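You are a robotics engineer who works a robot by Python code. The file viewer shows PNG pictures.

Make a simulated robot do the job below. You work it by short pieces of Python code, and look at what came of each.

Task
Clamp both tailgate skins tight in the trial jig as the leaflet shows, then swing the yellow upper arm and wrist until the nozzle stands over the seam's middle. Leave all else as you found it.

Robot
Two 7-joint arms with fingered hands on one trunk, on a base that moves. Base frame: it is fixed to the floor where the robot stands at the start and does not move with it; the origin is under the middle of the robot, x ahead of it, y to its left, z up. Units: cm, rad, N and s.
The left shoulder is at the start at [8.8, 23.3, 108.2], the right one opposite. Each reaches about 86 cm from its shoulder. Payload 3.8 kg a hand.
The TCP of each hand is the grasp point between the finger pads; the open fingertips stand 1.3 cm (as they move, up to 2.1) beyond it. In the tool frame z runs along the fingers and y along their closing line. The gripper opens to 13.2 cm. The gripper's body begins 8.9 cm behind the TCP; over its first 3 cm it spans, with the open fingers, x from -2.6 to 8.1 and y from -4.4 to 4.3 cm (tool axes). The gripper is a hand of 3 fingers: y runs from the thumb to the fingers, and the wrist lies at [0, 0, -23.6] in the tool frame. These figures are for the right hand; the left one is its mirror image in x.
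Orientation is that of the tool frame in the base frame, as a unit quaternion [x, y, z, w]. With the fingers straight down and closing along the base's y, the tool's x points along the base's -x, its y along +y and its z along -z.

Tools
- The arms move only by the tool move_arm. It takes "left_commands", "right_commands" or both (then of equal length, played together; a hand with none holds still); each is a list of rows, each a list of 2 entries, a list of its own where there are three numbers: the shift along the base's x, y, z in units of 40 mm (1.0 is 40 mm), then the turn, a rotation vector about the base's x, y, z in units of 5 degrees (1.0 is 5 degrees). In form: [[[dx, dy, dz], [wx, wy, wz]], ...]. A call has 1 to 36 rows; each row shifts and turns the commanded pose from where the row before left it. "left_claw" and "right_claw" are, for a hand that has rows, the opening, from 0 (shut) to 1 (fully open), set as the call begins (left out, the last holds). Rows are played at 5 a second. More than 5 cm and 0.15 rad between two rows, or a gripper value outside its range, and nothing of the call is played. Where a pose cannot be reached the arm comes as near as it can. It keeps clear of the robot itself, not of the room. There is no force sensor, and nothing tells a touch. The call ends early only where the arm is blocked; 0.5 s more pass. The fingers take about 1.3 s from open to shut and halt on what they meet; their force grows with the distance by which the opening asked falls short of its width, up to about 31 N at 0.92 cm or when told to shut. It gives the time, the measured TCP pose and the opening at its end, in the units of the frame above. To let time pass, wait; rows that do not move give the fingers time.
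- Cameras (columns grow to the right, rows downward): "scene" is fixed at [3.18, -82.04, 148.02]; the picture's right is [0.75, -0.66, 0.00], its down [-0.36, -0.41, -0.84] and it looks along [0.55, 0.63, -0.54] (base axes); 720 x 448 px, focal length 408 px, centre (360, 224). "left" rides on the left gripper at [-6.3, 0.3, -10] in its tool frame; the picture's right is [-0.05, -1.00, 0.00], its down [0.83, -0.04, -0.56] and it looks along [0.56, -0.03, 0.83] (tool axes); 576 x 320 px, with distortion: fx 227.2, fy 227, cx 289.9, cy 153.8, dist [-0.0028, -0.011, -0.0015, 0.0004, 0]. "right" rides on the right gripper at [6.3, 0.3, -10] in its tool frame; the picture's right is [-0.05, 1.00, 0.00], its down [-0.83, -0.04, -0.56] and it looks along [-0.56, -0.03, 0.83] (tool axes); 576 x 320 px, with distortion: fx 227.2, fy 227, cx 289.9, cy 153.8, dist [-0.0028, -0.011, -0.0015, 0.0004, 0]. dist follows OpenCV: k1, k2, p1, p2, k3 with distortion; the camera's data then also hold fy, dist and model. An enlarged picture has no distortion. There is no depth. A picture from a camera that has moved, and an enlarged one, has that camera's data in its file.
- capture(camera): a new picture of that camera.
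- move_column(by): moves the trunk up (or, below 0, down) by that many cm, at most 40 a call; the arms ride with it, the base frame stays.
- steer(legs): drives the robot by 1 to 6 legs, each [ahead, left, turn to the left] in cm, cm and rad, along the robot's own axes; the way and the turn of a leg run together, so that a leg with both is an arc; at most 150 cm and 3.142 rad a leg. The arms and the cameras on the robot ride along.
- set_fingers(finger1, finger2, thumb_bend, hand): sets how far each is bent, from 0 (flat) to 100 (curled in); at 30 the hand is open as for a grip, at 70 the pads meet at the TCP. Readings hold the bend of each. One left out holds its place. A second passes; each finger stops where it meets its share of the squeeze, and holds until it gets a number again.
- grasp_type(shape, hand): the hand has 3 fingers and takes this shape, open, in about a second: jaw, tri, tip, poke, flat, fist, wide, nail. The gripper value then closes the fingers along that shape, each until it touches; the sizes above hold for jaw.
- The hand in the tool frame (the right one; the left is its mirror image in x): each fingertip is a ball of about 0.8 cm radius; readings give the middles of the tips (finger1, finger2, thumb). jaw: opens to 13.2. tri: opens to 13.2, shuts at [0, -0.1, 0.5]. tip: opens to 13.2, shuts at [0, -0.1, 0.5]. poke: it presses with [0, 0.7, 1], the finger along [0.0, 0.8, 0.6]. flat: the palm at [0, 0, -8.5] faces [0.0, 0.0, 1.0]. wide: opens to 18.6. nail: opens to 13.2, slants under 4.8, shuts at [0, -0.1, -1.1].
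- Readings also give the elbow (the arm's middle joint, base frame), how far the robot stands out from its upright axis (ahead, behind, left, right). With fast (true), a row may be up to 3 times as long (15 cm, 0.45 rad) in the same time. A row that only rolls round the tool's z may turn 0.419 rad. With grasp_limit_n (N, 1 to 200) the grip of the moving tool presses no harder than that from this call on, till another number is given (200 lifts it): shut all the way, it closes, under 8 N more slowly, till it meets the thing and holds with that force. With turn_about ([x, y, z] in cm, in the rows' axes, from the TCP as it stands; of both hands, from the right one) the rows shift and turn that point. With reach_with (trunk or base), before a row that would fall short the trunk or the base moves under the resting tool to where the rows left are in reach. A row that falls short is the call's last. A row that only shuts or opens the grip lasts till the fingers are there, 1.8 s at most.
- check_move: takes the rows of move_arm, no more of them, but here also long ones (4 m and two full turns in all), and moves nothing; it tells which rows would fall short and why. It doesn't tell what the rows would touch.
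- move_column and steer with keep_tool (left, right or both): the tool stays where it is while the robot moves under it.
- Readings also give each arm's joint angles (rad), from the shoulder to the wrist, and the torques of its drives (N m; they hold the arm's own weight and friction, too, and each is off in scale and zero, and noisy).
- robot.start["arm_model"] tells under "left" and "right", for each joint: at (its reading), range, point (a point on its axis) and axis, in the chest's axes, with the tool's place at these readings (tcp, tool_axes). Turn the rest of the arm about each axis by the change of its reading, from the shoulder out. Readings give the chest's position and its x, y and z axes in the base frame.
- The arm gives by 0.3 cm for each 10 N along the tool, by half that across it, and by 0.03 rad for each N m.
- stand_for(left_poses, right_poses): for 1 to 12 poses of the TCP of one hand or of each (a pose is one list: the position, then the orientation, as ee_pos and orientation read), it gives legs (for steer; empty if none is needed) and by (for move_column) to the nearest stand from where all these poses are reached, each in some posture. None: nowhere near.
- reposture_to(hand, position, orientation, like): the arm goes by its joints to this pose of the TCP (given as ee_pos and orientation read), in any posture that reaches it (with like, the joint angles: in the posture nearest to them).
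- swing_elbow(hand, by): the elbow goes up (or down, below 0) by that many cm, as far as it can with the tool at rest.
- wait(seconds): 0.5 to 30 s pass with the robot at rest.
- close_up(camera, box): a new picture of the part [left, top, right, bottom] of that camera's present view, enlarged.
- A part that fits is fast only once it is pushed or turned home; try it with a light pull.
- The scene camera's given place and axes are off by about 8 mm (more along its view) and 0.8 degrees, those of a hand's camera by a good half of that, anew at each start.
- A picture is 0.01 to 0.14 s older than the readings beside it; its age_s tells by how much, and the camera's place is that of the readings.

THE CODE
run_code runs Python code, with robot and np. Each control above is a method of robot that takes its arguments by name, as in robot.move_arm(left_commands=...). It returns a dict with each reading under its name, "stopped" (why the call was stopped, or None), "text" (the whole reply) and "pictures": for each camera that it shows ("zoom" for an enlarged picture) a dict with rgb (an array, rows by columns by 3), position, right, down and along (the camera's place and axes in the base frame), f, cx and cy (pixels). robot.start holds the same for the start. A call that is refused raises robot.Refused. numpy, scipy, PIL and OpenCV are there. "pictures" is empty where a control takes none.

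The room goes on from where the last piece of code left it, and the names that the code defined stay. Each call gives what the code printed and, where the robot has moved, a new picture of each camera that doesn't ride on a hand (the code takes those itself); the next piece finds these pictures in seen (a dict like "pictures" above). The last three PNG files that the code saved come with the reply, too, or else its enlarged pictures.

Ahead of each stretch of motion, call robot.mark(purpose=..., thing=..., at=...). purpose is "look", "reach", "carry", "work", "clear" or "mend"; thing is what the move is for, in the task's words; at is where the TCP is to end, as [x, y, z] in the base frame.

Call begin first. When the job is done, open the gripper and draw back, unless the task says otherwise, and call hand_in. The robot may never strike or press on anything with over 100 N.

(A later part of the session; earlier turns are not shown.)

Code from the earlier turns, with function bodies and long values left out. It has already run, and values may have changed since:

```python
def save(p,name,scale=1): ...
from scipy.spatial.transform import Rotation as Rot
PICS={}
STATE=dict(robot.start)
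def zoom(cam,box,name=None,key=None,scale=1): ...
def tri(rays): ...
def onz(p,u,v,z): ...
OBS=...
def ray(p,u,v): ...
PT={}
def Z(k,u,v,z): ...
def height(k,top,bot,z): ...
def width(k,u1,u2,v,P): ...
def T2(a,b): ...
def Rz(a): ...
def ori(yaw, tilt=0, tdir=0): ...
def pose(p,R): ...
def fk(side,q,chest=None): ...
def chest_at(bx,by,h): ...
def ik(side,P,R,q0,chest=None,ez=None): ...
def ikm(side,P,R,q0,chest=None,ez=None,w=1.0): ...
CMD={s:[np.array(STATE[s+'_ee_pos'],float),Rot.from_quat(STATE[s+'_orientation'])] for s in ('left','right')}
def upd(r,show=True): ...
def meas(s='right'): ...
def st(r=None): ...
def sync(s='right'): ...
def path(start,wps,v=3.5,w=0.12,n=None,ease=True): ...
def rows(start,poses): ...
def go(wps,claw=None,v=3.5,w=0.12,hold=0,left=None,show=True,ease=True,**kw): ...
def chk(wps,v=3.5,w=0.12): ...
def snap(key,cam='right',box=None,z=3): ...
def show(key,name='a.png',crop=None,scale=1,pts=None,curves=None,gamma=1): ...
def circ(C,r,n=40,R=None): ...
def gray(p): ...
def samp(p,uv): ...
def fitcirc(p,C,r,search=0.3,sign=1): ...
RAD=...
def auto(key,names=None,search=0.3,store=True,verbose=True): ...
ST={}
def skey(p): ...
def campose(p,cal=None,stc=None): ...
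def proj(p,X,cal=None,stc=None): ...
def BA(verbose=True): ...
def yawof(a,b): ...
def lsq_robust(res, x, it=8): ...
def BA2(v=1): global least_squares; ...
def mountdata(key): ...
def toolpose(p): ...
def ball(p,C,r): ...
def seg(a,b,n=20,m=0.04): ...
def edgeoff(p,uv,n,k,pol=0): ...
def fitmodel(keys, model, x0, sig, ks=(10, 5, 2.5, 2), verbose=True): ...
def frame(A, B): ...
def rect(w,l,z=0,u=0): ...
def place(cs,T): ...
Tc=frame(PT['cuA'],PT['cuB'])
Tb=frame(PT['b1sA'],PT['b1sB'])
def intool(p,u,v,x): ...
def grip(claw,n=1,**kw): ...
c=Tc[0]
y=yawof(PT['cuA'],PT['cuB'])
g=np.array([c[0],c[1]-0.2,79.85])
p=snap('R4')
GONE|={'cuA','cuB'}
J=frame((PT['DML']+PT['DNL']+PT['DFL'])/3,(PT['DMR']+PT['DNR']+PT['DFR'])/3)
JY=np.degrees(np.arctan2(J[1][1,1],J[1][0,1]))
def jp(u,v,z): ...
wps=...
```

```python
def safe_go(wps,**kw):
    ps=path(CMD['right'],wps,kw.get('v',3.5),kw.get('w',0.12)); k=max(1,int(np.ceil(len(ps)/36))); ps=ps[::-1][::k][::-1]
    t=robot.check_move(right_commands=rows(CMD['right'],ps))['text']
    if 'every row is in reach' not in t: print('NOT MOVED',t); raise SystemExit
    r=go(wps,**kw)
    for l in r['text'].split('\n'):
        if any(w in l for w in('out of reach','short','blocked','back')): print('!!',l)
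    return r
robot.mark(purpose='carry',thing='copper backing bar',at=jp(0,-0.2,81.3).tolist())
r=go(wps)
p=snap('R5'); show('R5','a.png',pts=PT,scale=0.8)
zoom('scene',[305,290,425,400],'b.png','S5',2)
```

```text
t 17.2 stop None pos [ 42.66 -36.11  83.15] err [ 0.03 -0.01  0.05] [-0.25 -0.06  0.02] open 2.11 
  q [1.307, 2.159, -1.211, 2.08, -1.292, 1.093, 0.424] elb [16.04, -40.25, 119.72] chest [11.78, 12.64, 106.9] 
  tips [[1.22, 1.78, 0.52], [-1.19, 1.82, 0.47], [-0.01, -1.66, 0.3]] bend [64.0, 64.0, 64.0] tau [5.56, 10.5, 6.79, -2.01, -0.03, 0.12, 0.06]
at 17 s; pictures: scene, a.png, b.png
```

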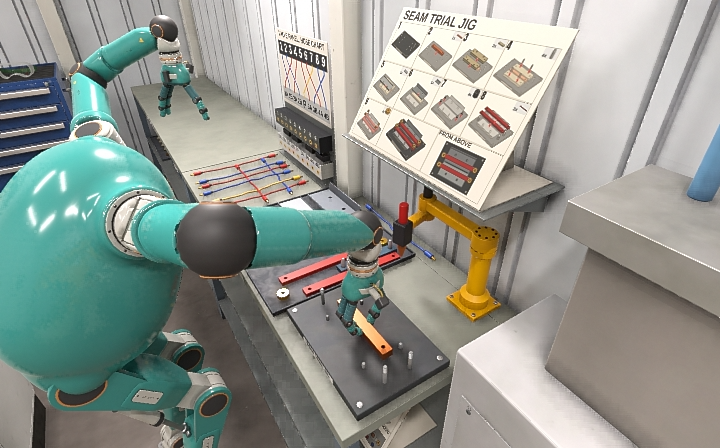

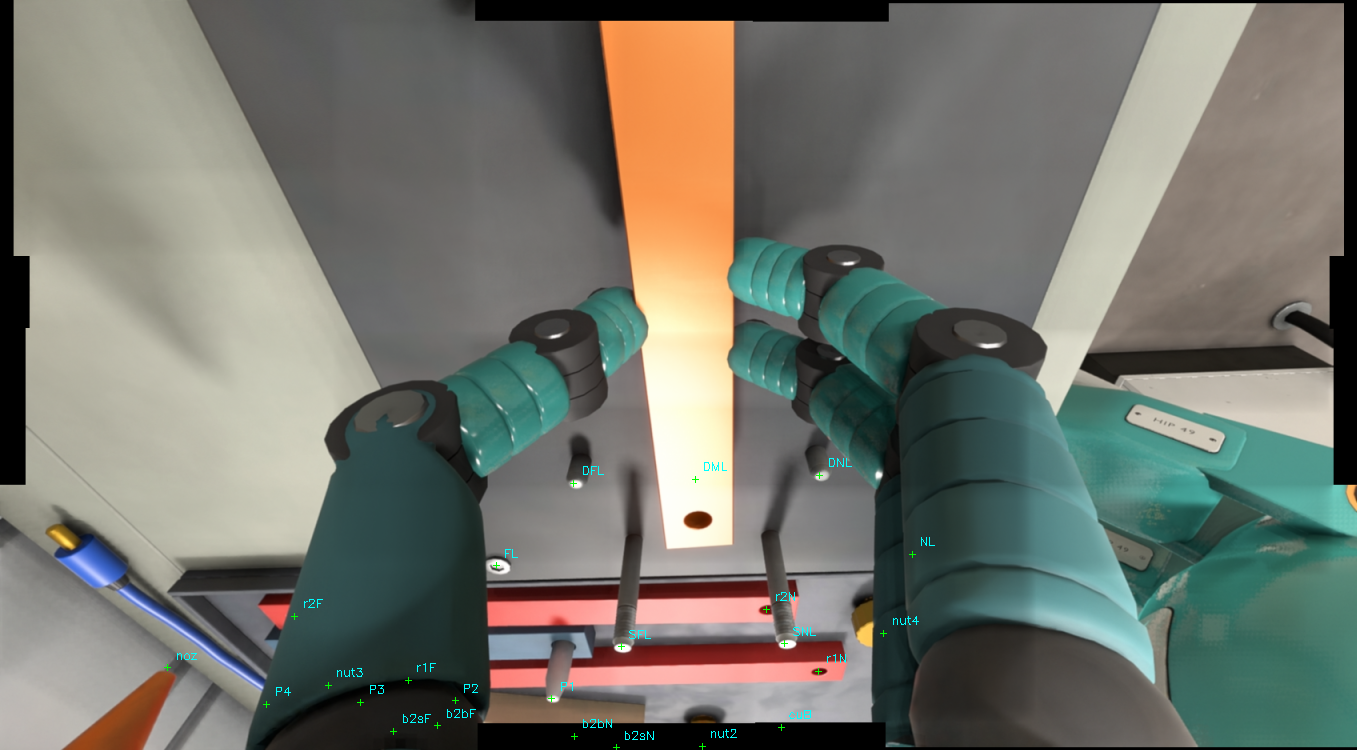

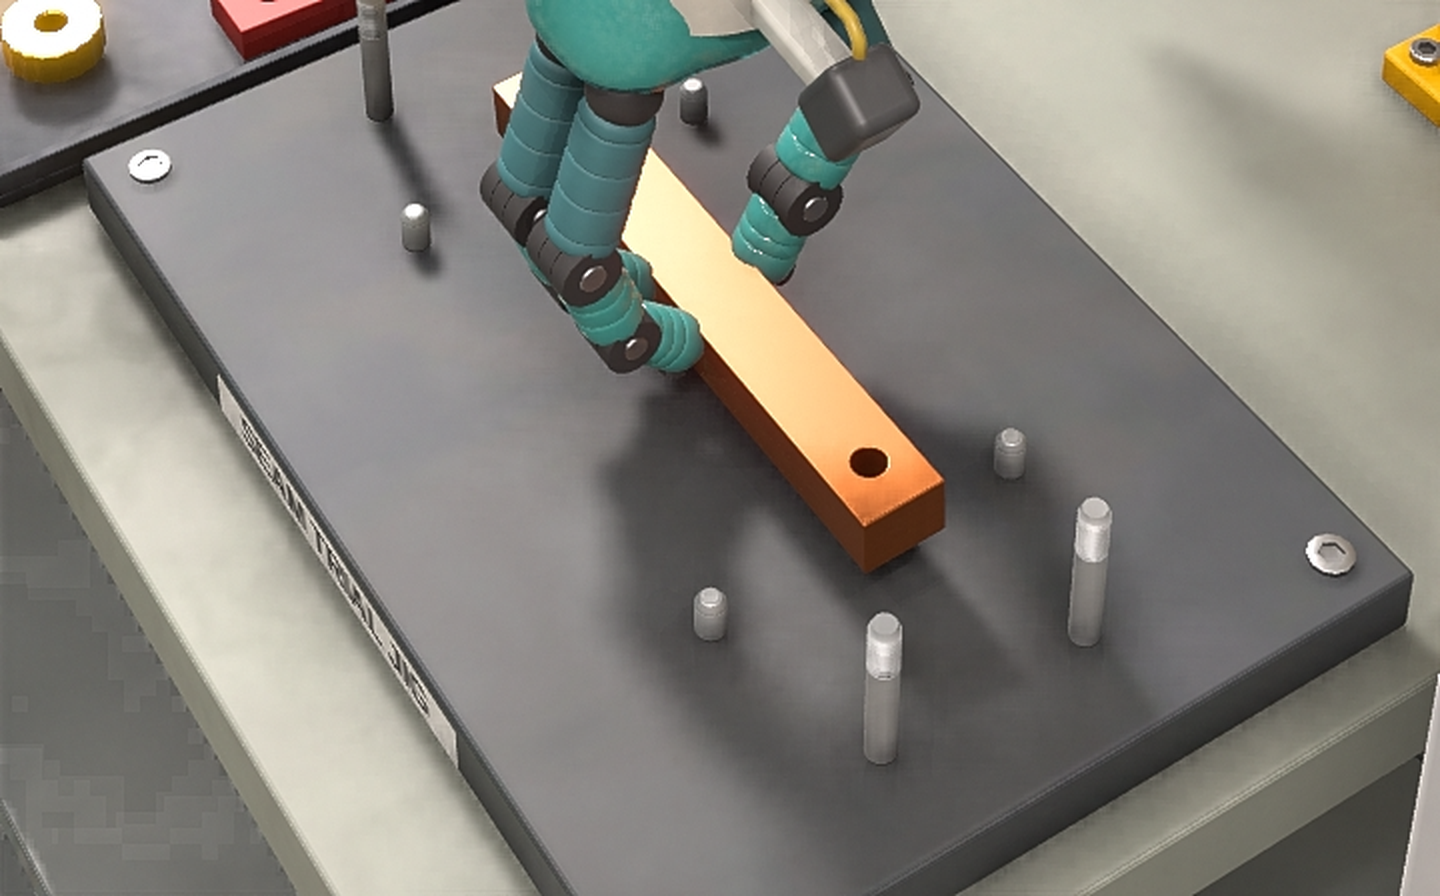

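```python
def cyl(p,C,r,z0,z1,n=8):
    o,_=campose(p); d=np.array([C[0]-o[0],C[1]-o[1],0]); D=np.linalg.norm(d); d/=D; a=np.array([-d[1],d[0],0]); s=min(r/D,0.99); out=[]
    for sg in(1,-1):
        q=np.array([C[0],C[1],0])+r*(sg*a*np.sqrt(1-s*s)-d*s); out.append(seg(q+[0,0,z0],q+[0,0,z1],n))
    return out
def arc(p,C,r,front=True,n=8,span=1.1):
    o,_=campose(p); a0=np.arctan2(o[1]-C[1],o[0]-C[0])+(0 if front else np.pi); a=a0+np.linspace(-span,span,n)
    return np.array(C)+np.stack([r*np.cos(a),r*np.sin(a),0*a],1)
DOW={'DNL':(-4.5,7.5),'DML':(0,7.5),'DFL':(4.5,7.5),'DNR':(-4.5,-7.5),'DMR':(0,-7.5),'DFR':(4.5,-7.5)}
STU={'SNL':(-3,12.5),'SFL':(3,12.5),'SNR':(-3,-12.5),'SFR':(3,-12.5)}
HIDE=set()
def jigmodel(x,p):
    T=(np.array([x[0],x[1],x[3]]),Rz(x[2]).as_matrix()); cs=place(rect(x[4],x[5]),T)
    for n,(u,v) in DOW.items():
        if n in HIDE: continue
        C=T[0]+T[1]@np.array([u*x[12]/4.5,v,0]); cs+=cyl(p,C,x[8],C[2]+0.05,C[2]+x[6]-0.45,5)+[arc(p,C+[0,0,x[6]],x[9],False),arc(p,C,x[8],True)]
    for n,(u,v) in STU.items():
        if n in HIDE: continue
        C=T[0]+T[1]@np.array([u*x[13]/3,v,0]); cs+=cyl(p,C,x[10],C[2]+0.1,C[2]+x[7]-1.7,10)+[arc(p,C+[0,0,x[7]],x[11],False),arc(p,C,x[10],True)]
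    return cs
JX=fitmodel(['S_jig','S_t3','R0_jig','L0_jig','R1','L1'],jigmodel,[J[0][0],J[0][1],JY-90,79.75,21.9,30.9,1.3,4.7,0.375,0.22,0.375,0.27,4.5,3],[.1,.1,.3,.2,.3,.3,.2,.2,.05,.05,.05,.05,.1,.1],ks=(4,3,2,1.5))
def landmarks(p):
    cs=jigmodel(JX,p)
    for n in RAD:
        if n in PT and n not in GONE: cs.append(circ(PT[n],RAD[n][0]*(0.97 if RAD[n][1]<0 else 1),24))
    return cs+[c for f in EXTRA.values() for c in f(p)]
EXTRA={}
def localize(key,ks=(10,5,2.5,2),sig=(0.12,0.002),verbose=True):
    p=PICS[key]; k=skey(p); ST[k]=np.zeros(6); o,R=campose(p); H,W=p['rgb'].shape[:2]
    cs=[c for c in landmarks(p) if ((c-o)@R)[:,2].max()>3]
    def m(x,p): Rm=Rot.from_rotvec(x[3:]).as_matrix(); return [o+(c-o-x[:3])@Rm for c in cs]
    x=fitmodel(key,m,np.zeros(6),[sig[0]]*3+[sig[1]]*3,ks,verbose); ST[k]=x; return x
localize('R5'); show('R5','a.png',crop=(560,480,1160,900),scale=2,curves=landmarks(PICS['R5']))
def xT(x): return np.array(x[:3]),Rot.from_rotvec(np.radians([x[3],x[4],0])).as_matrix()@Rz(x[5]).as_matrix()
def barmodel(w,l,h,holes,u=0,sides=True):
    def m(x,p):
        T=xT(x); cs=rect(w,l,0,u)+[circ((a,b,0),r,24) for a,b,r in holes]
        if p['cam']=='scene' and sides: cs+=[rect(w,l,-h,u)[i] for i in(0,3)]
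        return place(cs,T)
    return m
CU=barmodel(2.35,17.96,1.75,[(0,7.5,0.46),(0,-7.5,0.46)])
def report(x,holes,targets):
    T=xT(x)
    for h,t in zip(holes,targets):
        q=T[0]+T[1]@np.array(h); d=q-jp(t[0],t[1],0); print('  hole',h,'off(u,v)',(J[1].T@d)[:2],'z',round(q[2],2))
J=(np.array([JX[0],JX[1],JX[3]]),Rz(JX[2]).as_matrix()); JY=JX[2]+90; ZJ=JX[3]
for ks in (['R5'],['R5','S5']):
    x=fitmodel(ks,CU,[*jp(0,0,83.0),0,0,JY-90],[.3,.3,.5,2,5,1],ks=(14,8,4,2,2)); report(x,[(0,7.5,-1.75),(0,-7.5,-1.75)],[(0,7.5),(0,-7.5)])
show('S5','b.png',scale=2,curves=CU(x,PICS['S5'])+jigmodel(JX,PICS['S5']))
print(toolpose(PICS['R5'])[0])
```

```text
fit n 1816 inl 0.84 x [42.615, -35.93, -8.542, 79.873, 21.842, 30.904, 1.123, 4.54, 0.363, 0.281, 0.38, 0.325, 4.503, 2.996] sd [0.003, 0.004, 0.015, 0.008, 0.01, 0.023, 0.022, 0.028, 0.004, 0.015, 0.004, 0.019, 0.005, 0.005]
fit n 258 inl 0.64 x [0.075, -0.027, 0.039, -0.002, 0.002, -0.0] sd [0.015, 0.015, 0.006, 0.0, 0.001, 0.0]
fit n 122 inl 0.93 x [42.703, -35.781, 82.846, -1.334, -2.103, -8.375] sd [0.009, 0.051, 0.022, 0.235, 0.795, 0.03]
  hole (0, 7.5, -1.75) off(u,v) [0.12 0.13] z 80.97
  hole (0, -7.5, -1.75) off(u,v) [0.15 0.13] z 81.23
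fit n 298 inl 0.82 x [42.678, -35.947, 82.853, -0.562, -2.169, -8.335] sd [0.004, 0.013, 0.012, 0.071, 0.376, 0.033]
  hole (0, 7.5, -1.75) off(u,v) [ 0.11 -0.01] z 81.07
  hole (0, -7.5, -1.75) off(u,v) [ 0.16 -0.01] z 81.14
[ 42.71 -36.08  83.2 ]
at 17 s; pictures: a.png, b.png
```

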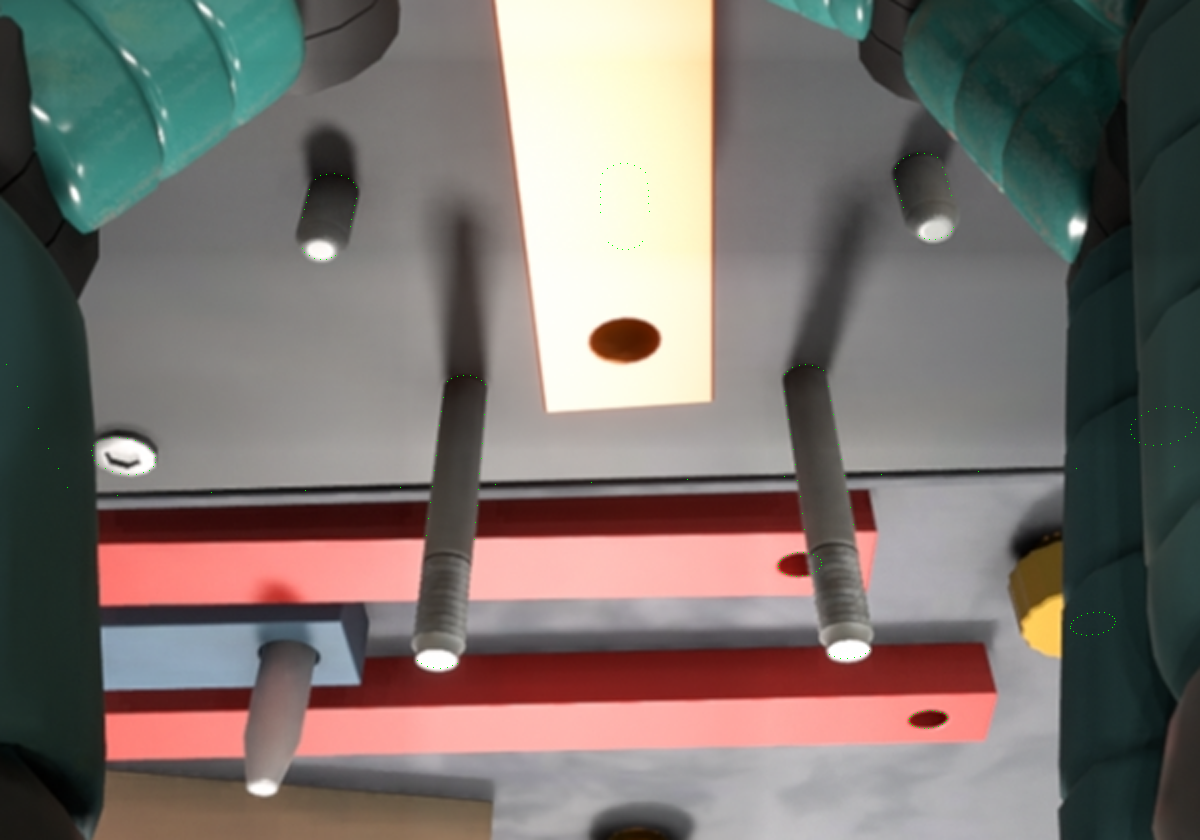

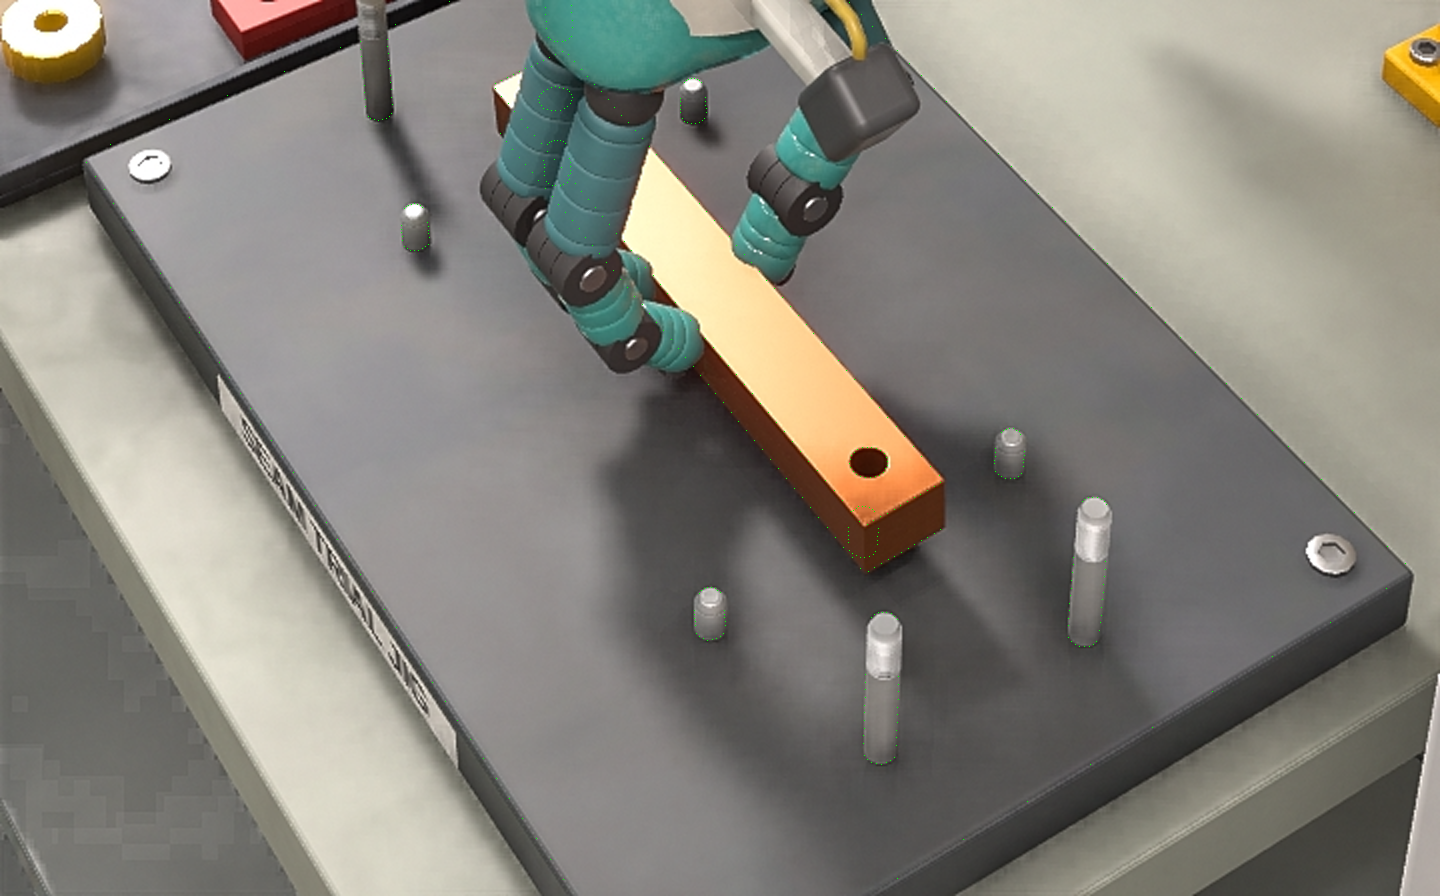

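```python
def rel(du=0,dv=0,dz=0,dyaw=0,base=None):
    p,R=base or CMD['right']; return (p+J[1]@np.array([du,dv,0])+[0,0,dz],Rz(dyaw)*R)
def steps(wps,claw=None,show=True,**kw):
    ps=[(np.array(a),b) for a,b in wps]; a=dict(right_commands=rows(CMD['right'],ps),**kw)
    if claw is not None: a['right_claw']=float(claw)
    r=robot.move_arm(**a); CMD['right']=list(ps[-1]); upd(r,show)
    if r.get('stopped'): print('STOPPED',r['text'][:700])
    for l in r['text'].split('\n'):
        if any(w in l for w in('out of reach','short','blocked','back')): print('!!',l)
    return r
steps([rel(-0.13,0,0,-0.15),rel(-0.13,0,-0.25,-0.15),rel(-0.13,0,-0.6,-0.15),rel(-0.13,0,-1.0,-0.15),rel(-0.13,0,-1.25,-0.15)])
zoom('scene',[305,290,425,400],'b.png','S6',1.5)
x=fitmodel(['S6'],CU,[*jp(0,0,81.62),0,0,JY-90],[.05,.05,.5,2,2,.5],ks=(8,4,2,2)); report(x,[(0,7.5,-1.75),(0,-7.5,-1.75)],[(0,7.5),(0,-7.5)])
```

```text
t 18.4 stop None pos [ 42.5  -36.14  81.86] err [-0.   -0.06  0.01] [-0.26 -0.22  0.17] open 2.09 
  q [1.288, 2.143, -1.225, 2.082, -1.316, 1.059, 0.436] elb [16.45, -40.73, 119.42] chest [11.78, 12.64, 106.9] 
  tips [[1.22, 1.78, 0.52], [-1.19, 1.82, 0.47], [-0.01, -1.66, 0.3]] bend [64.0, 64.0, 64.0] tau [5.11, 10.39, 6.25, -2.12, 0.1, 0.11, -0.06]
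fit n 183 inl 0.84 x [42.613, -35.939, 81.61, -0.705, -2.156, -8.646] sd [0.033, 0.036, 0.055, 0.152, 0.436, 0.092]
  hole (0, 7.5, -1.75) off(u,v) [ 0.08 -0.02] z 79.81
  hole (0, -7.5, -1.75) off(u,v) [ 0.05 -0.02] z 79.91
at 18 s; pictures: scene, b.png
```

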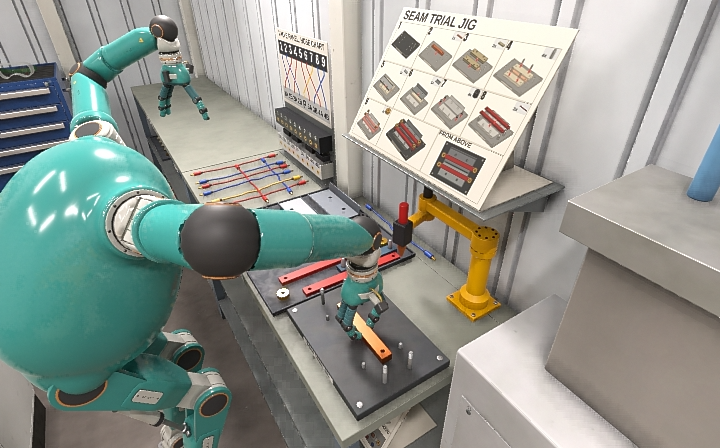

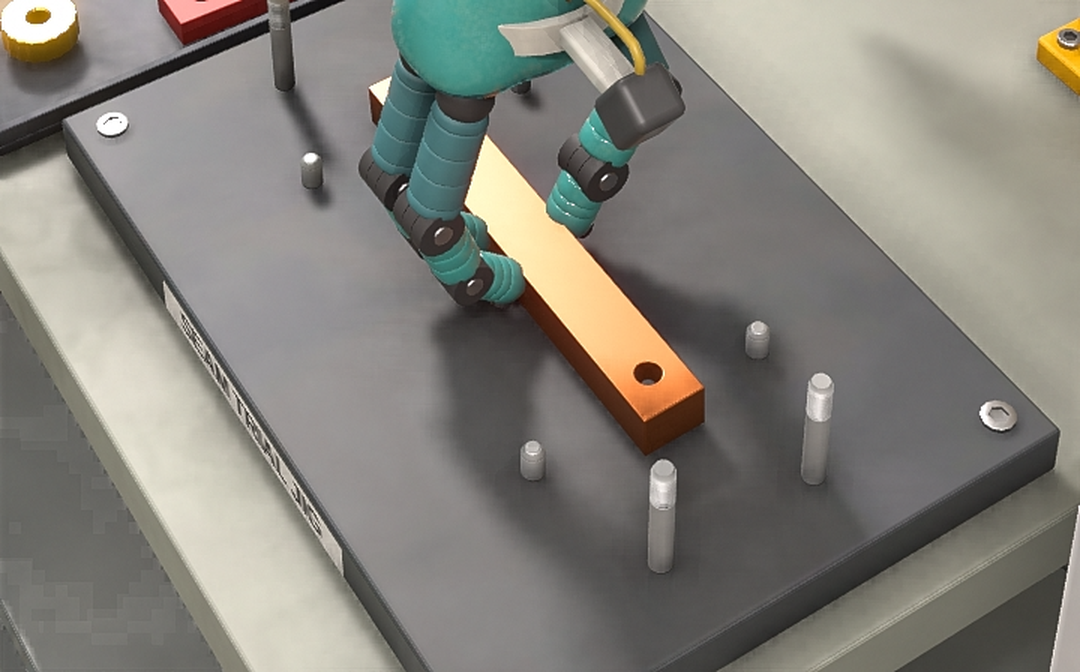

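```python
HIDE|={'DML','DMR'}
K1=frame(PT['k1A'],PT['k1B']); K2=frame(PT['k2A'],PT['k2B']); Tb=frame(PT['b1sA'],PT['b1sB'])
print(K1[0],yawof(PT['k1A'],PT['k1B']),K2[0],yawof(PT['k2A'],PT['k2B']),Tb[0],yawof(PT['b1sA'],PT['b1sB']))
def onplane(k,u,v,T,ax,val,s=2):
    o,d=ray(PICS[k],u/s,v/s); o=T[1].T@(o-T[0]); d=T[1].T@d; return o+d*(val-o[ax])/d[ax]
print('k1 floor corners',[onplane('S_skins',*c,K1,2,0) for c in[(476,627),(755,531),(426,212),(176,285)]])
print('k2 floor corners',[onplane('S_skins',*c,K2,2,0) for c in[(861,496),(1121,407),(765,111),(530,177)]])
show('R4','a.png',crop=(0,330,500,900),scale=1.6)
show('R2','b.png',crop=(60,330,660,600),scale=2.4)
zoom('scene',[295,205,355,242],'c.png','S_sk2',2)
```

```text
[59.16 14.69 79.29] 81.45458512571115 [73.3  12.56 79.29] 81.45508399489705 [50.5  12.27 80.12] 81.42188620795774
k1 floor corners [array([-2.3 , -9.97,  0.  ]), array([ 5.61, -9.9 ,  0.  ]), array([5.65, 9.92, 0.  ]), array([-1.96,  9.97,  0.  ])]
k2 floor corners [array([-5.6 , -9.95,  0.  ]), array([ 2.36, -9.9 ,  0.  ]), array([2.35, 9.96, 0.  ]), array([-5.25, 10.14,  0.  ])]
at 18 s; pictures: a.png, b.png, c.png
```

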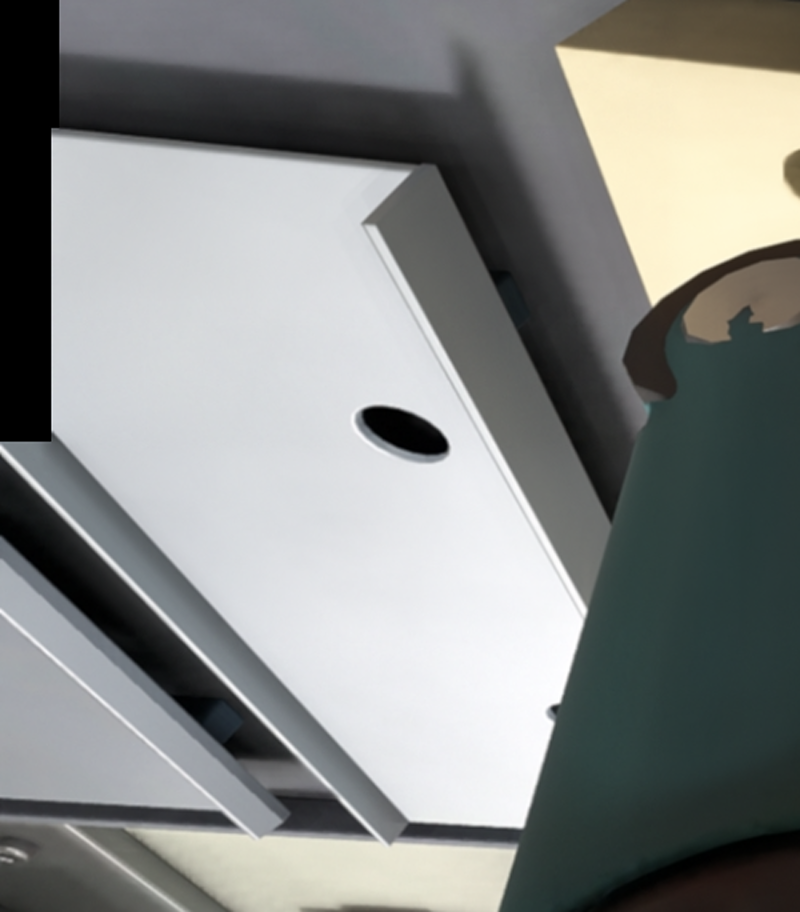

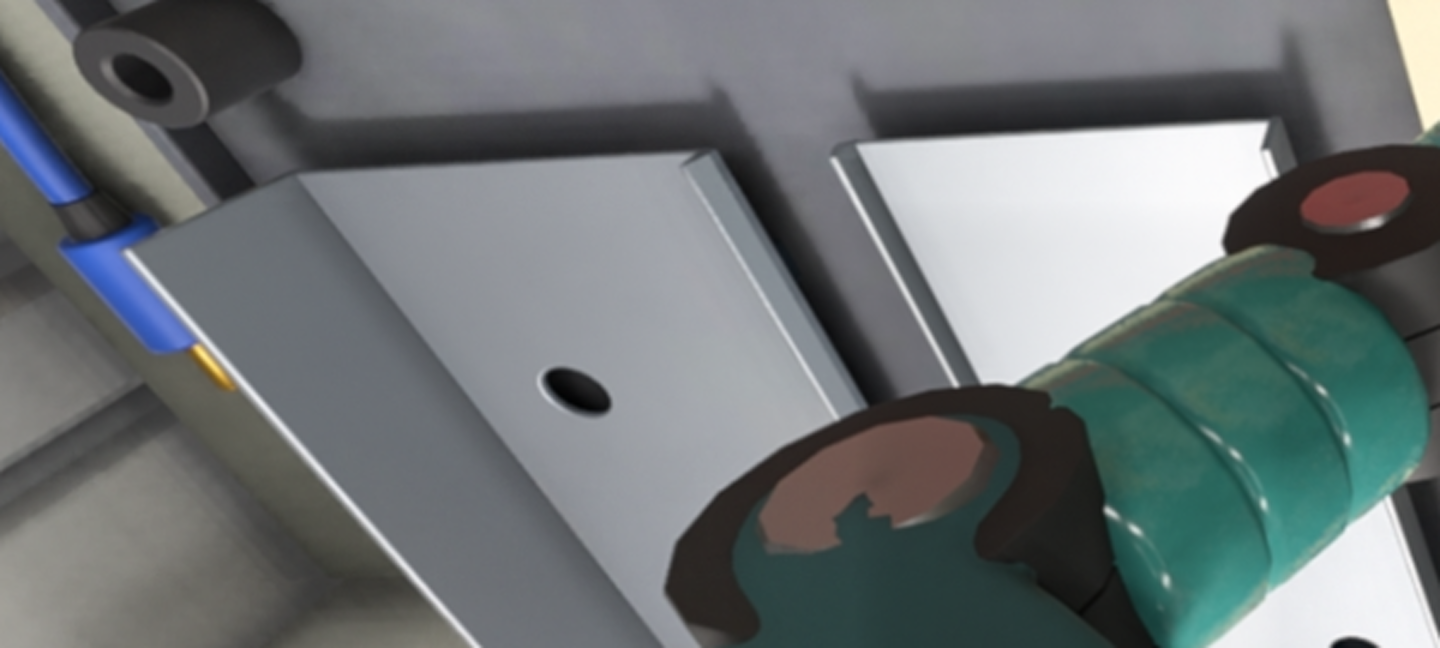

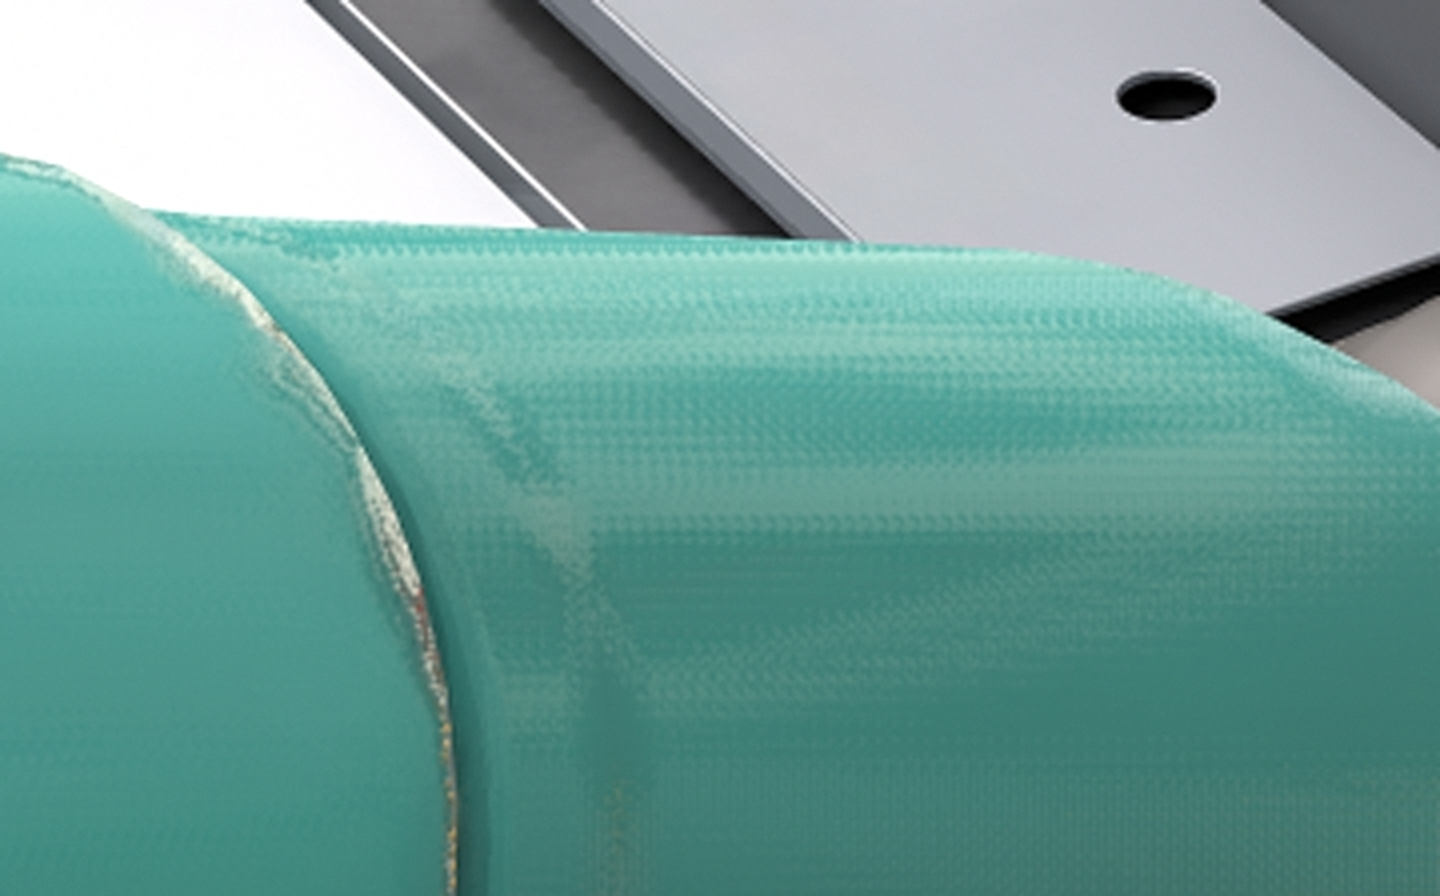

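```python
e=-9.95
print('k1 flange top',onplane('R4',370/1.6,330+222/1.6,K1,1,e,1),onplane('S_skins',460,597,K1,1,e),'base',onplane('R4',436/1.6,330+167/1.6,K1,1,e,1))
print('k1 lip top',onplane('R2',60+835/2.4,330+157/2.4,K1,1,e,1),onplane('S_skins',760,514,K1,1,e),'base',onplane('R2',60+848/2.4,330+143/2.4,K1,1,e,1),onplane('S_skins',767,530,K1,1,e))
print('k2 flange top',onplane('R2',60+128/2.4,330+252/2.4,K2,1,e,1),onplane('S_skins',1142,317,K2,1,e),'base',onplane('R2',60+298/2.4,330+175/2.4,K2,1,e,1))
print('k2 lip top',onplane('R2',60+688/2.4,330+167/2.4,K2,1,e,1),onplane('S_skins',857,481,K2,1,e),'base',onplane('R2',60+718/2.4,330+152/2.4,K2,1,e,1),onplane('S_skins',854,501,K2,1,e))
print('k1 in b1 frame',Tb[1].T@(K1[0]-Tb[0]))
```

```text
k1 flange top [-2.61 -9.95  1.04] [-2.64 -9.95  1.01] base [-2.47 -9.95 -0.18]
k1 lip top [ 5.76 -9.95  0.44] [ 5.76 -9.95  0.49] base [ 5.85 -9.95 -0.11] [ 5.93 -9.95 -0.06]
k2 flange top [ 2.94 -9.95  2.65] [ 3.03 -9.95  2.59] base [ 2.33 -9.95  0.  ]
k2 lip top [-5.77 -9.95  0.53] [-5.69 -9.95  0.5 ] base [-5.96 -9.95 -0.03] [-5.81 -9.95 -0.08]
k1 in b1 frame [ 8.2   3.68 -0.83]
at 18 s; pictures: none, as the robot has not moved
```

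```python
def tiparc(p,P,Rt,t,r=0.8,span=1.35):
    C=P+Rt@np.array(t); o,R=campose(p); d=(C-o)/np.linalg.norm(C-o); ax=Rt@np.array([0,-np.sign(t[1])*0.5,0.87]); a=ax-d*(ax@d); a/=np.linalg.norm(a); b=np.cross(d,a)
    th=np.linspace(-span,span,25); return C+r*(np.cos(th)[:,None]*a+np.sin(th)[:,None]*b)
for keys in (['R3'],['R2'],['R5'],['R5','S5']):
    P,Rt=toolpose(PICS[keys[0]]); tips=PICS[keys[0]]['state']['right_fingertips']
    x=fitmodel(keys,lambda x,p:[tiparc(p,P+Rt@x[:3],Rt,t,x[3]) for t in tips],[0,0,0,0.8],[.2,.2,.2,.03],ks=(5,3,2))
show('S5','a.png',crop=(280,90,430,210),scale=7,curves=[ball(PICS['S5'],P+Rt@np.array(t),0.8) for t in tips])
```

```text
fit n 62 inl 0.56 x [-0.136, 0.027, 0.469, 0.795] sd [0.019, 0.005, 0.044, 0.007]
fit n 63 inl 0.75 x [-0.136, 0.035, 0.453, 0.803] sd [0.018, 0.004, 0.043, 0.007]
fit n 54 inl 0.52 x [0.058, 0.013, -0.067, 0.772] sd [0.032, 0.006, 0.066, 0.006]
fit n 112 inl 0.64 x [0.009, -0.0, 0.148, 0.774] sd [0.017, 0.007, 0.032, 0.005]
at 18 s; pictures: a.png
```

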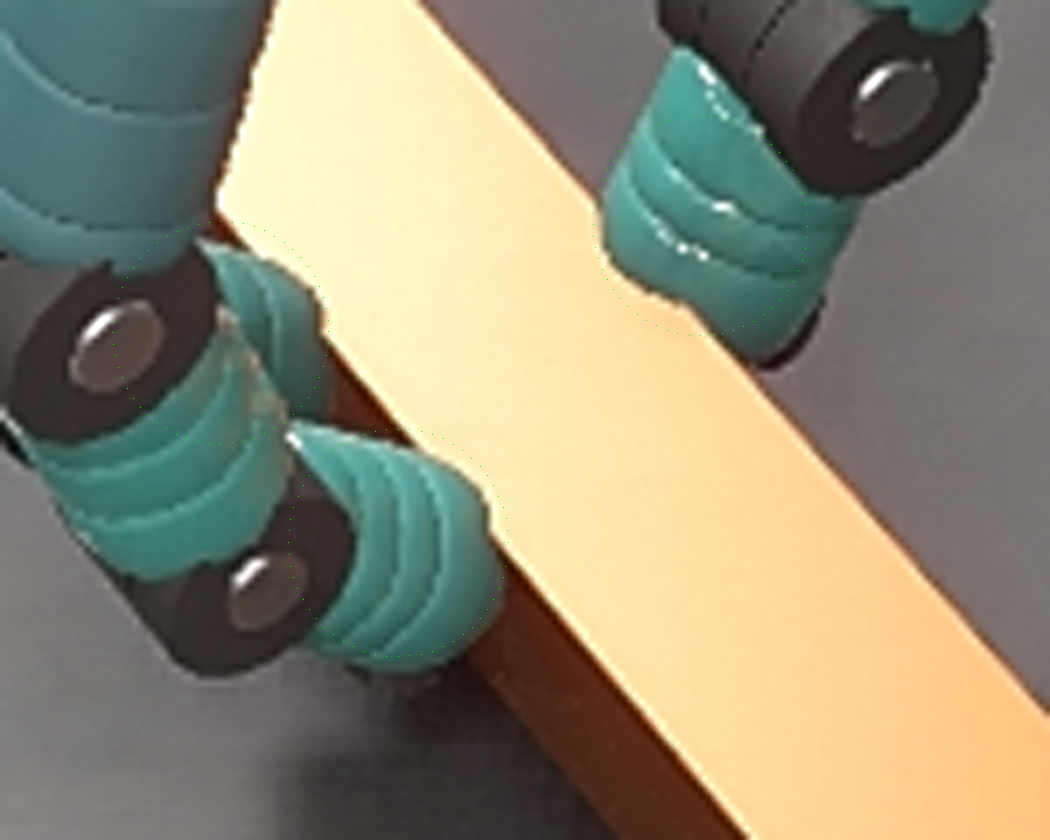

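```python
MOUNT=np.array([6.3,0.3,-10.1])
EXTRA['cu']=lambda p:CU([*jp(0,0,ZJ+1.75),0,0,JY-90],p)[:6]
y1=yawof(PT['b1sA'],PT['b1sB']); g=Tb[0]+Tb[1]@np.array([0.093,0,0]); g[2]=80.15; Rg=ori(y1,3.5,y1+90)
robot.mark(purpose='reach',thing='first support block',at=g.tolist())
p0,R0_=CMD['right']
wps=[(p0+[0,0,0.6],R0_),(p0+[0,0.5,4.5],R0_),([45,-20,88],ori(y1,1,y1+90)),([49.5,6,86.5],Rg),(g+[0,0,3],Rg),(g,Rg)]
r=safe_go(wps,claw=6.0/13.2)
p=snap('R6'); localize('R6'); print(toolpose(p)[0]-g); show('R6','a.png',scale=0.8,curves=landmarks(p))
```

```text
t 22.6 stop None pos [50.63 12.36 80.16] err [0.04 0.1  0.01] [ 0.05 -0.09 -0.11] open 5.93 
  q [1.784, 0.675, -1.182, 1.831, -1.653, 1.637, 1.676] elb [47.91, -17.78, 101.69] chest [11.83, 12.75, 106.72] 
  tips [[1.17, 3.79, 0.45], [-1.28, 3.78, 0.52], [-0.01, -3.85, 0.37]] bend [52.0, 52.0, 52.0] tau [13.86, 2.96, 5.67, 0.95, -0.02, -0.13, 0.05]
fit n 185 inl 0.85 x [-0.085, -0.093, -0.035, -0.0, 0.003, 0.001] sd [0.006, 0.008, 0.007, 0.001, 0.0, 0.0]
[-0.05  0.08  0.  ]
at 23 s; pictures: scene, a.png
```

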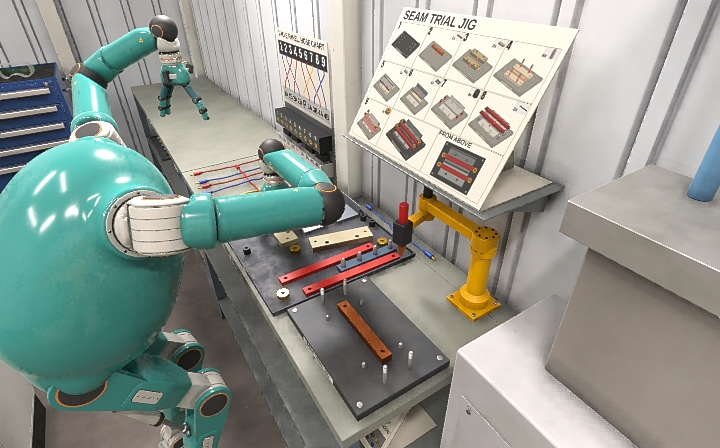

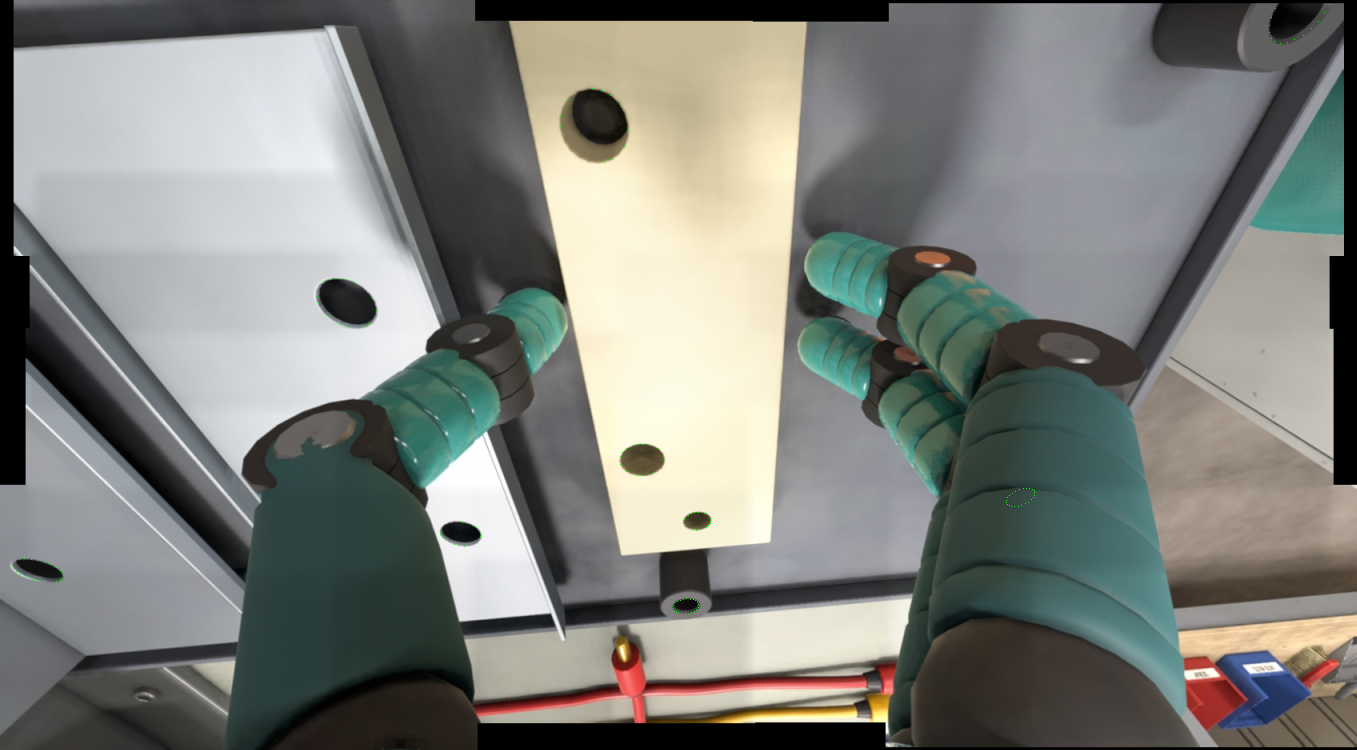

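```python
auto('R6',['b1bA','b1bB','b1sA','k1A','k1B','k2A','sp2'],search=0.15)
grip(0,n=6)
robot.mark(purpose='carry',thing='first support block',at=jp(4.6,0,82.6).tolist())
steps([rel(dz=d) for d in(0.15,0.5,1.2,2.0)])
GONE|={'b1bA','b1bB','b1sA','b1sB'}
p=snap('R7',box=[96,0,480,320]); localize('R7')
hb=Tb[1].T@(PT['b1bA']-Tb[0]); print(hb,Tb[1].T@(PT['b1bB']-Tb[0]))
BH=[(0,7.5,0.455),(0,-7.5,0.455),(1.5,4.5,0.645),(1.5,-4.5,0.645)]
BL=barmodel(5.18,17.99,1.756,BH,u=0.093)
x=fitmodel('R7',BL,[*(Tb[0]+[0,0,2]),0,0,y1-90],[.3,.3,.5,3,3,1],ks=(14,8,4,2,2))
P,Rt=toolpose(p); T=xT(x)
print('tips in block frame',[T[1].T@(P+Rt@np.array(t)-T[0]) for t in STATE['right_fingertips']])
show('R7','a.png',scale=0.8,curves=BL(x,p))
```

```text
R6 b1bA(0.2,-0.1,r0.65) b1bB(-0.2,0.0,r0.65) b1sA(0.0,-0.2,r0.46) k1A(0.0,-0.0,r0.67) k1B(1.2,-2.0,r0.63) k2A(-0.3,-0.1,r0.65) sp2(0.4,0.1,r0.52)
t 24.7 stop None pos [50.63 12.35 80.11] err [ 0.04  0.09 -0.04] [ 0.14 -0.01 -0.11] open 4.64 
  q [1.782, 0.677, -1.182, 1.833, -1.653, 1.635, 1.676] elb [47.91, -17.78, 101.69] chest [11.84, 12.75, 106.72] 
  tips [[1.17, 3.07, 0.45], [-1.14, 3.14, 0.47], [0.01, -3.09, 0.36]] bend [56.0, 56.0, 56.0] tau [14.9, 3.02, 6.51, 0.8, 0.07, 0.0, 0.0]
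t 26.0 stop None pos [50.63 12.17 82.15] err [ 0.04 -0.09  0.  ] [ 0.14 -0.01 -0.11] open 4.64 
  q [1.812, 0.684, -1.157, 1.838, -1.616, 1.663, 1.682] elb [48.09, -17.3, 103.11] chest [11.84, 12.75, 106.72] 
  tips [[1.17, 3.07, 0.45], [-1.14, 3.14, 0.47], [0.01, -3.09, 0.36]] bend [56.0, 56.0, 56.0] tau [15.47, 3.48, 6.69, 0.61, 0.15, 0.11, 0.04]
fit n 72 inl 0.89 x [0.055, 0.045, 0.006, -0.0, -0.001, 0.0] sd [0.03, 0.024, 0.032, 0.002, 0.002, 0.001]
[1.5  4.49 0.  ] [ 1.5 -4.5  0. ]
fit n 164 inl 0.97 x [50.463, 12.283, 82.125, 0.063, -0.4, -8.542] sd [0.003, 0.004, 0.007, 0.067, 0.216, 0.023]
tips in block frame [array([-2.99, -1.06, -0.26]), array([-3.06,  1.25, -0.28]), array([ 3.16,  0.09, -0.6 ])]
at 26 s; pictures: scene, a.png
```

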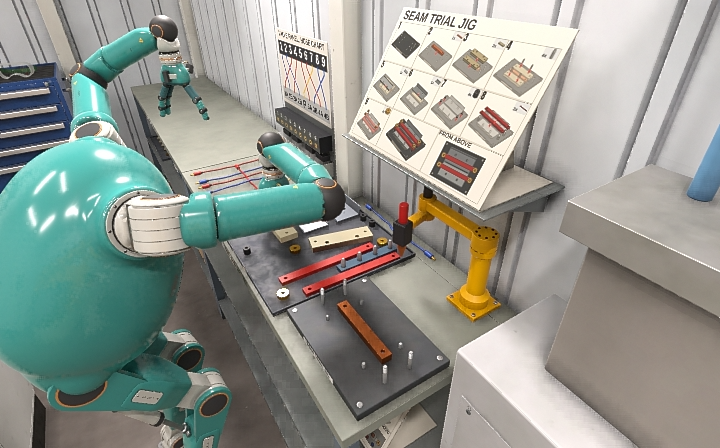

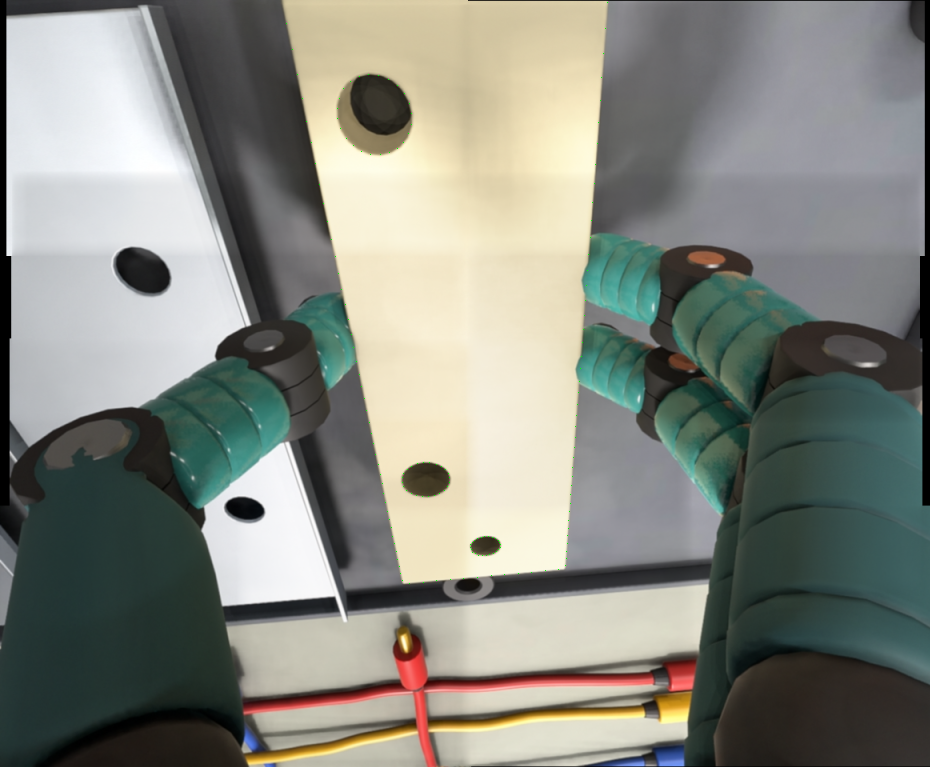

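```python
def target_for(x,key,xt):
    # commanded pose that brings the part (now at x) to xt
    T=xT(x); Tt=xT(xt); D=Tt[1]@T[1].T; p,R=PICS[key]['cmd']
    return Tt[0]+D@(p-T[0]),Rot.from_matrix(D)*R
pt,Rt_=target_for(x,'R7',[*jp(4.5,0,83.1),0,0,JY-90]); p0,R0_=CMD['right']
wps=[(p0+[-0.3,-1,3],R0_),([49.5,-2,87.8],R0_),([48,-28,87.8],Rt_),(pt+[0,0.3,3],Rt_),(pt,Rt_)]
r=safe_go(wps)
def look(n,model,x0,holes,tg,sbox=[305,290,425,400],box=[96,0,480,320],use=('R','S')):
    p=snap(f'R{n}',box=box); localize(f'R{n}'); zoom('scene',sbox,None,f'S{n}')
    x=fitmodel(f'R{n}',model,x0,[.3,.3,.4,2,2,1],ks=(14,8,4,2,2)); report(x,holes,tg)
    if 'S' in use:
        x=fitmodel([f'R{n}',f'S{n}'],model,x,[.3,.3,.4,2,2,1],ks=(4,2,2)); report(x,holes,tg)
    show(f'R{n}','a.png',scale=0.7,curves=model(x,p)+landmarks(p)); show(f'S{n}','b.png',scale=1.4,curves=model(x,PICS[f'S{n}']))
    return x
x=look(8,BL,[*jp(4.5,0,83.1),0,0,JY-90],[(0,7.5,-1.756),(0,-7.5,-1.756)],[(4.5,7.5),(4.5,-7.5)])
```

```text
t 30.0 stop None pos [ 47.1  -36.71  83.14] err [-0.1  -0.09  0.02] [-0.15  0.18  0.06] open 4.67 
  q [1.204, 1.967, -1.004, 1.861, -1.285, 1.286, 0.412] elb [20.9, -41.31, 115.87] chest [11.75, 12.82, 106.93] 
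  tips [[1.17, 3.07, 0.45], [-1.14, 3.14, 0.47], [0.01, -3.09, 0.36]] bend [56.0, 56.0, 56.0] tau [6.08, 10.7, 5.91, -1.6, -0.03, 0.14, 0.05]
fit n 284 inl 0.75 x [-0.026, 0.079, -0.096, -0.0, 0.001, 0.001] sd [0.009, 0.012, 0.007, 0.0, 0.001, 0.0]
fit n 165 inl 0.96 x [47.116, -36.695, 83.16, -0.24, 0.332, -8.494] sd [0.003, 0.004, 0.007, 0.066, 0.213, 0.024]
  hole (0, 7.5, -1.756) off(u,v) [ 0.05 -0.1 ] z 81.37
  hole (0, -7.5, -1.756) off(u,v) [ 0.06 -0.1 ] z 81.44
fit n 404 inl 0.9 x [47.117, -36.697, 83.15, -0.142, 0.307, -8.484] sd [0.002, 0.004, 0.005, 0.047, 0.157, 0.024]
  hole (0, 7.5, -1.756) off(u,v) [ 0.05 -0.09] z 81.37
  hole (0, -7.5, -1.756) off(u,v) [ 0.06 -0.09] z 81.42
at 30 s; pictures: scene, a.png, b.png
```

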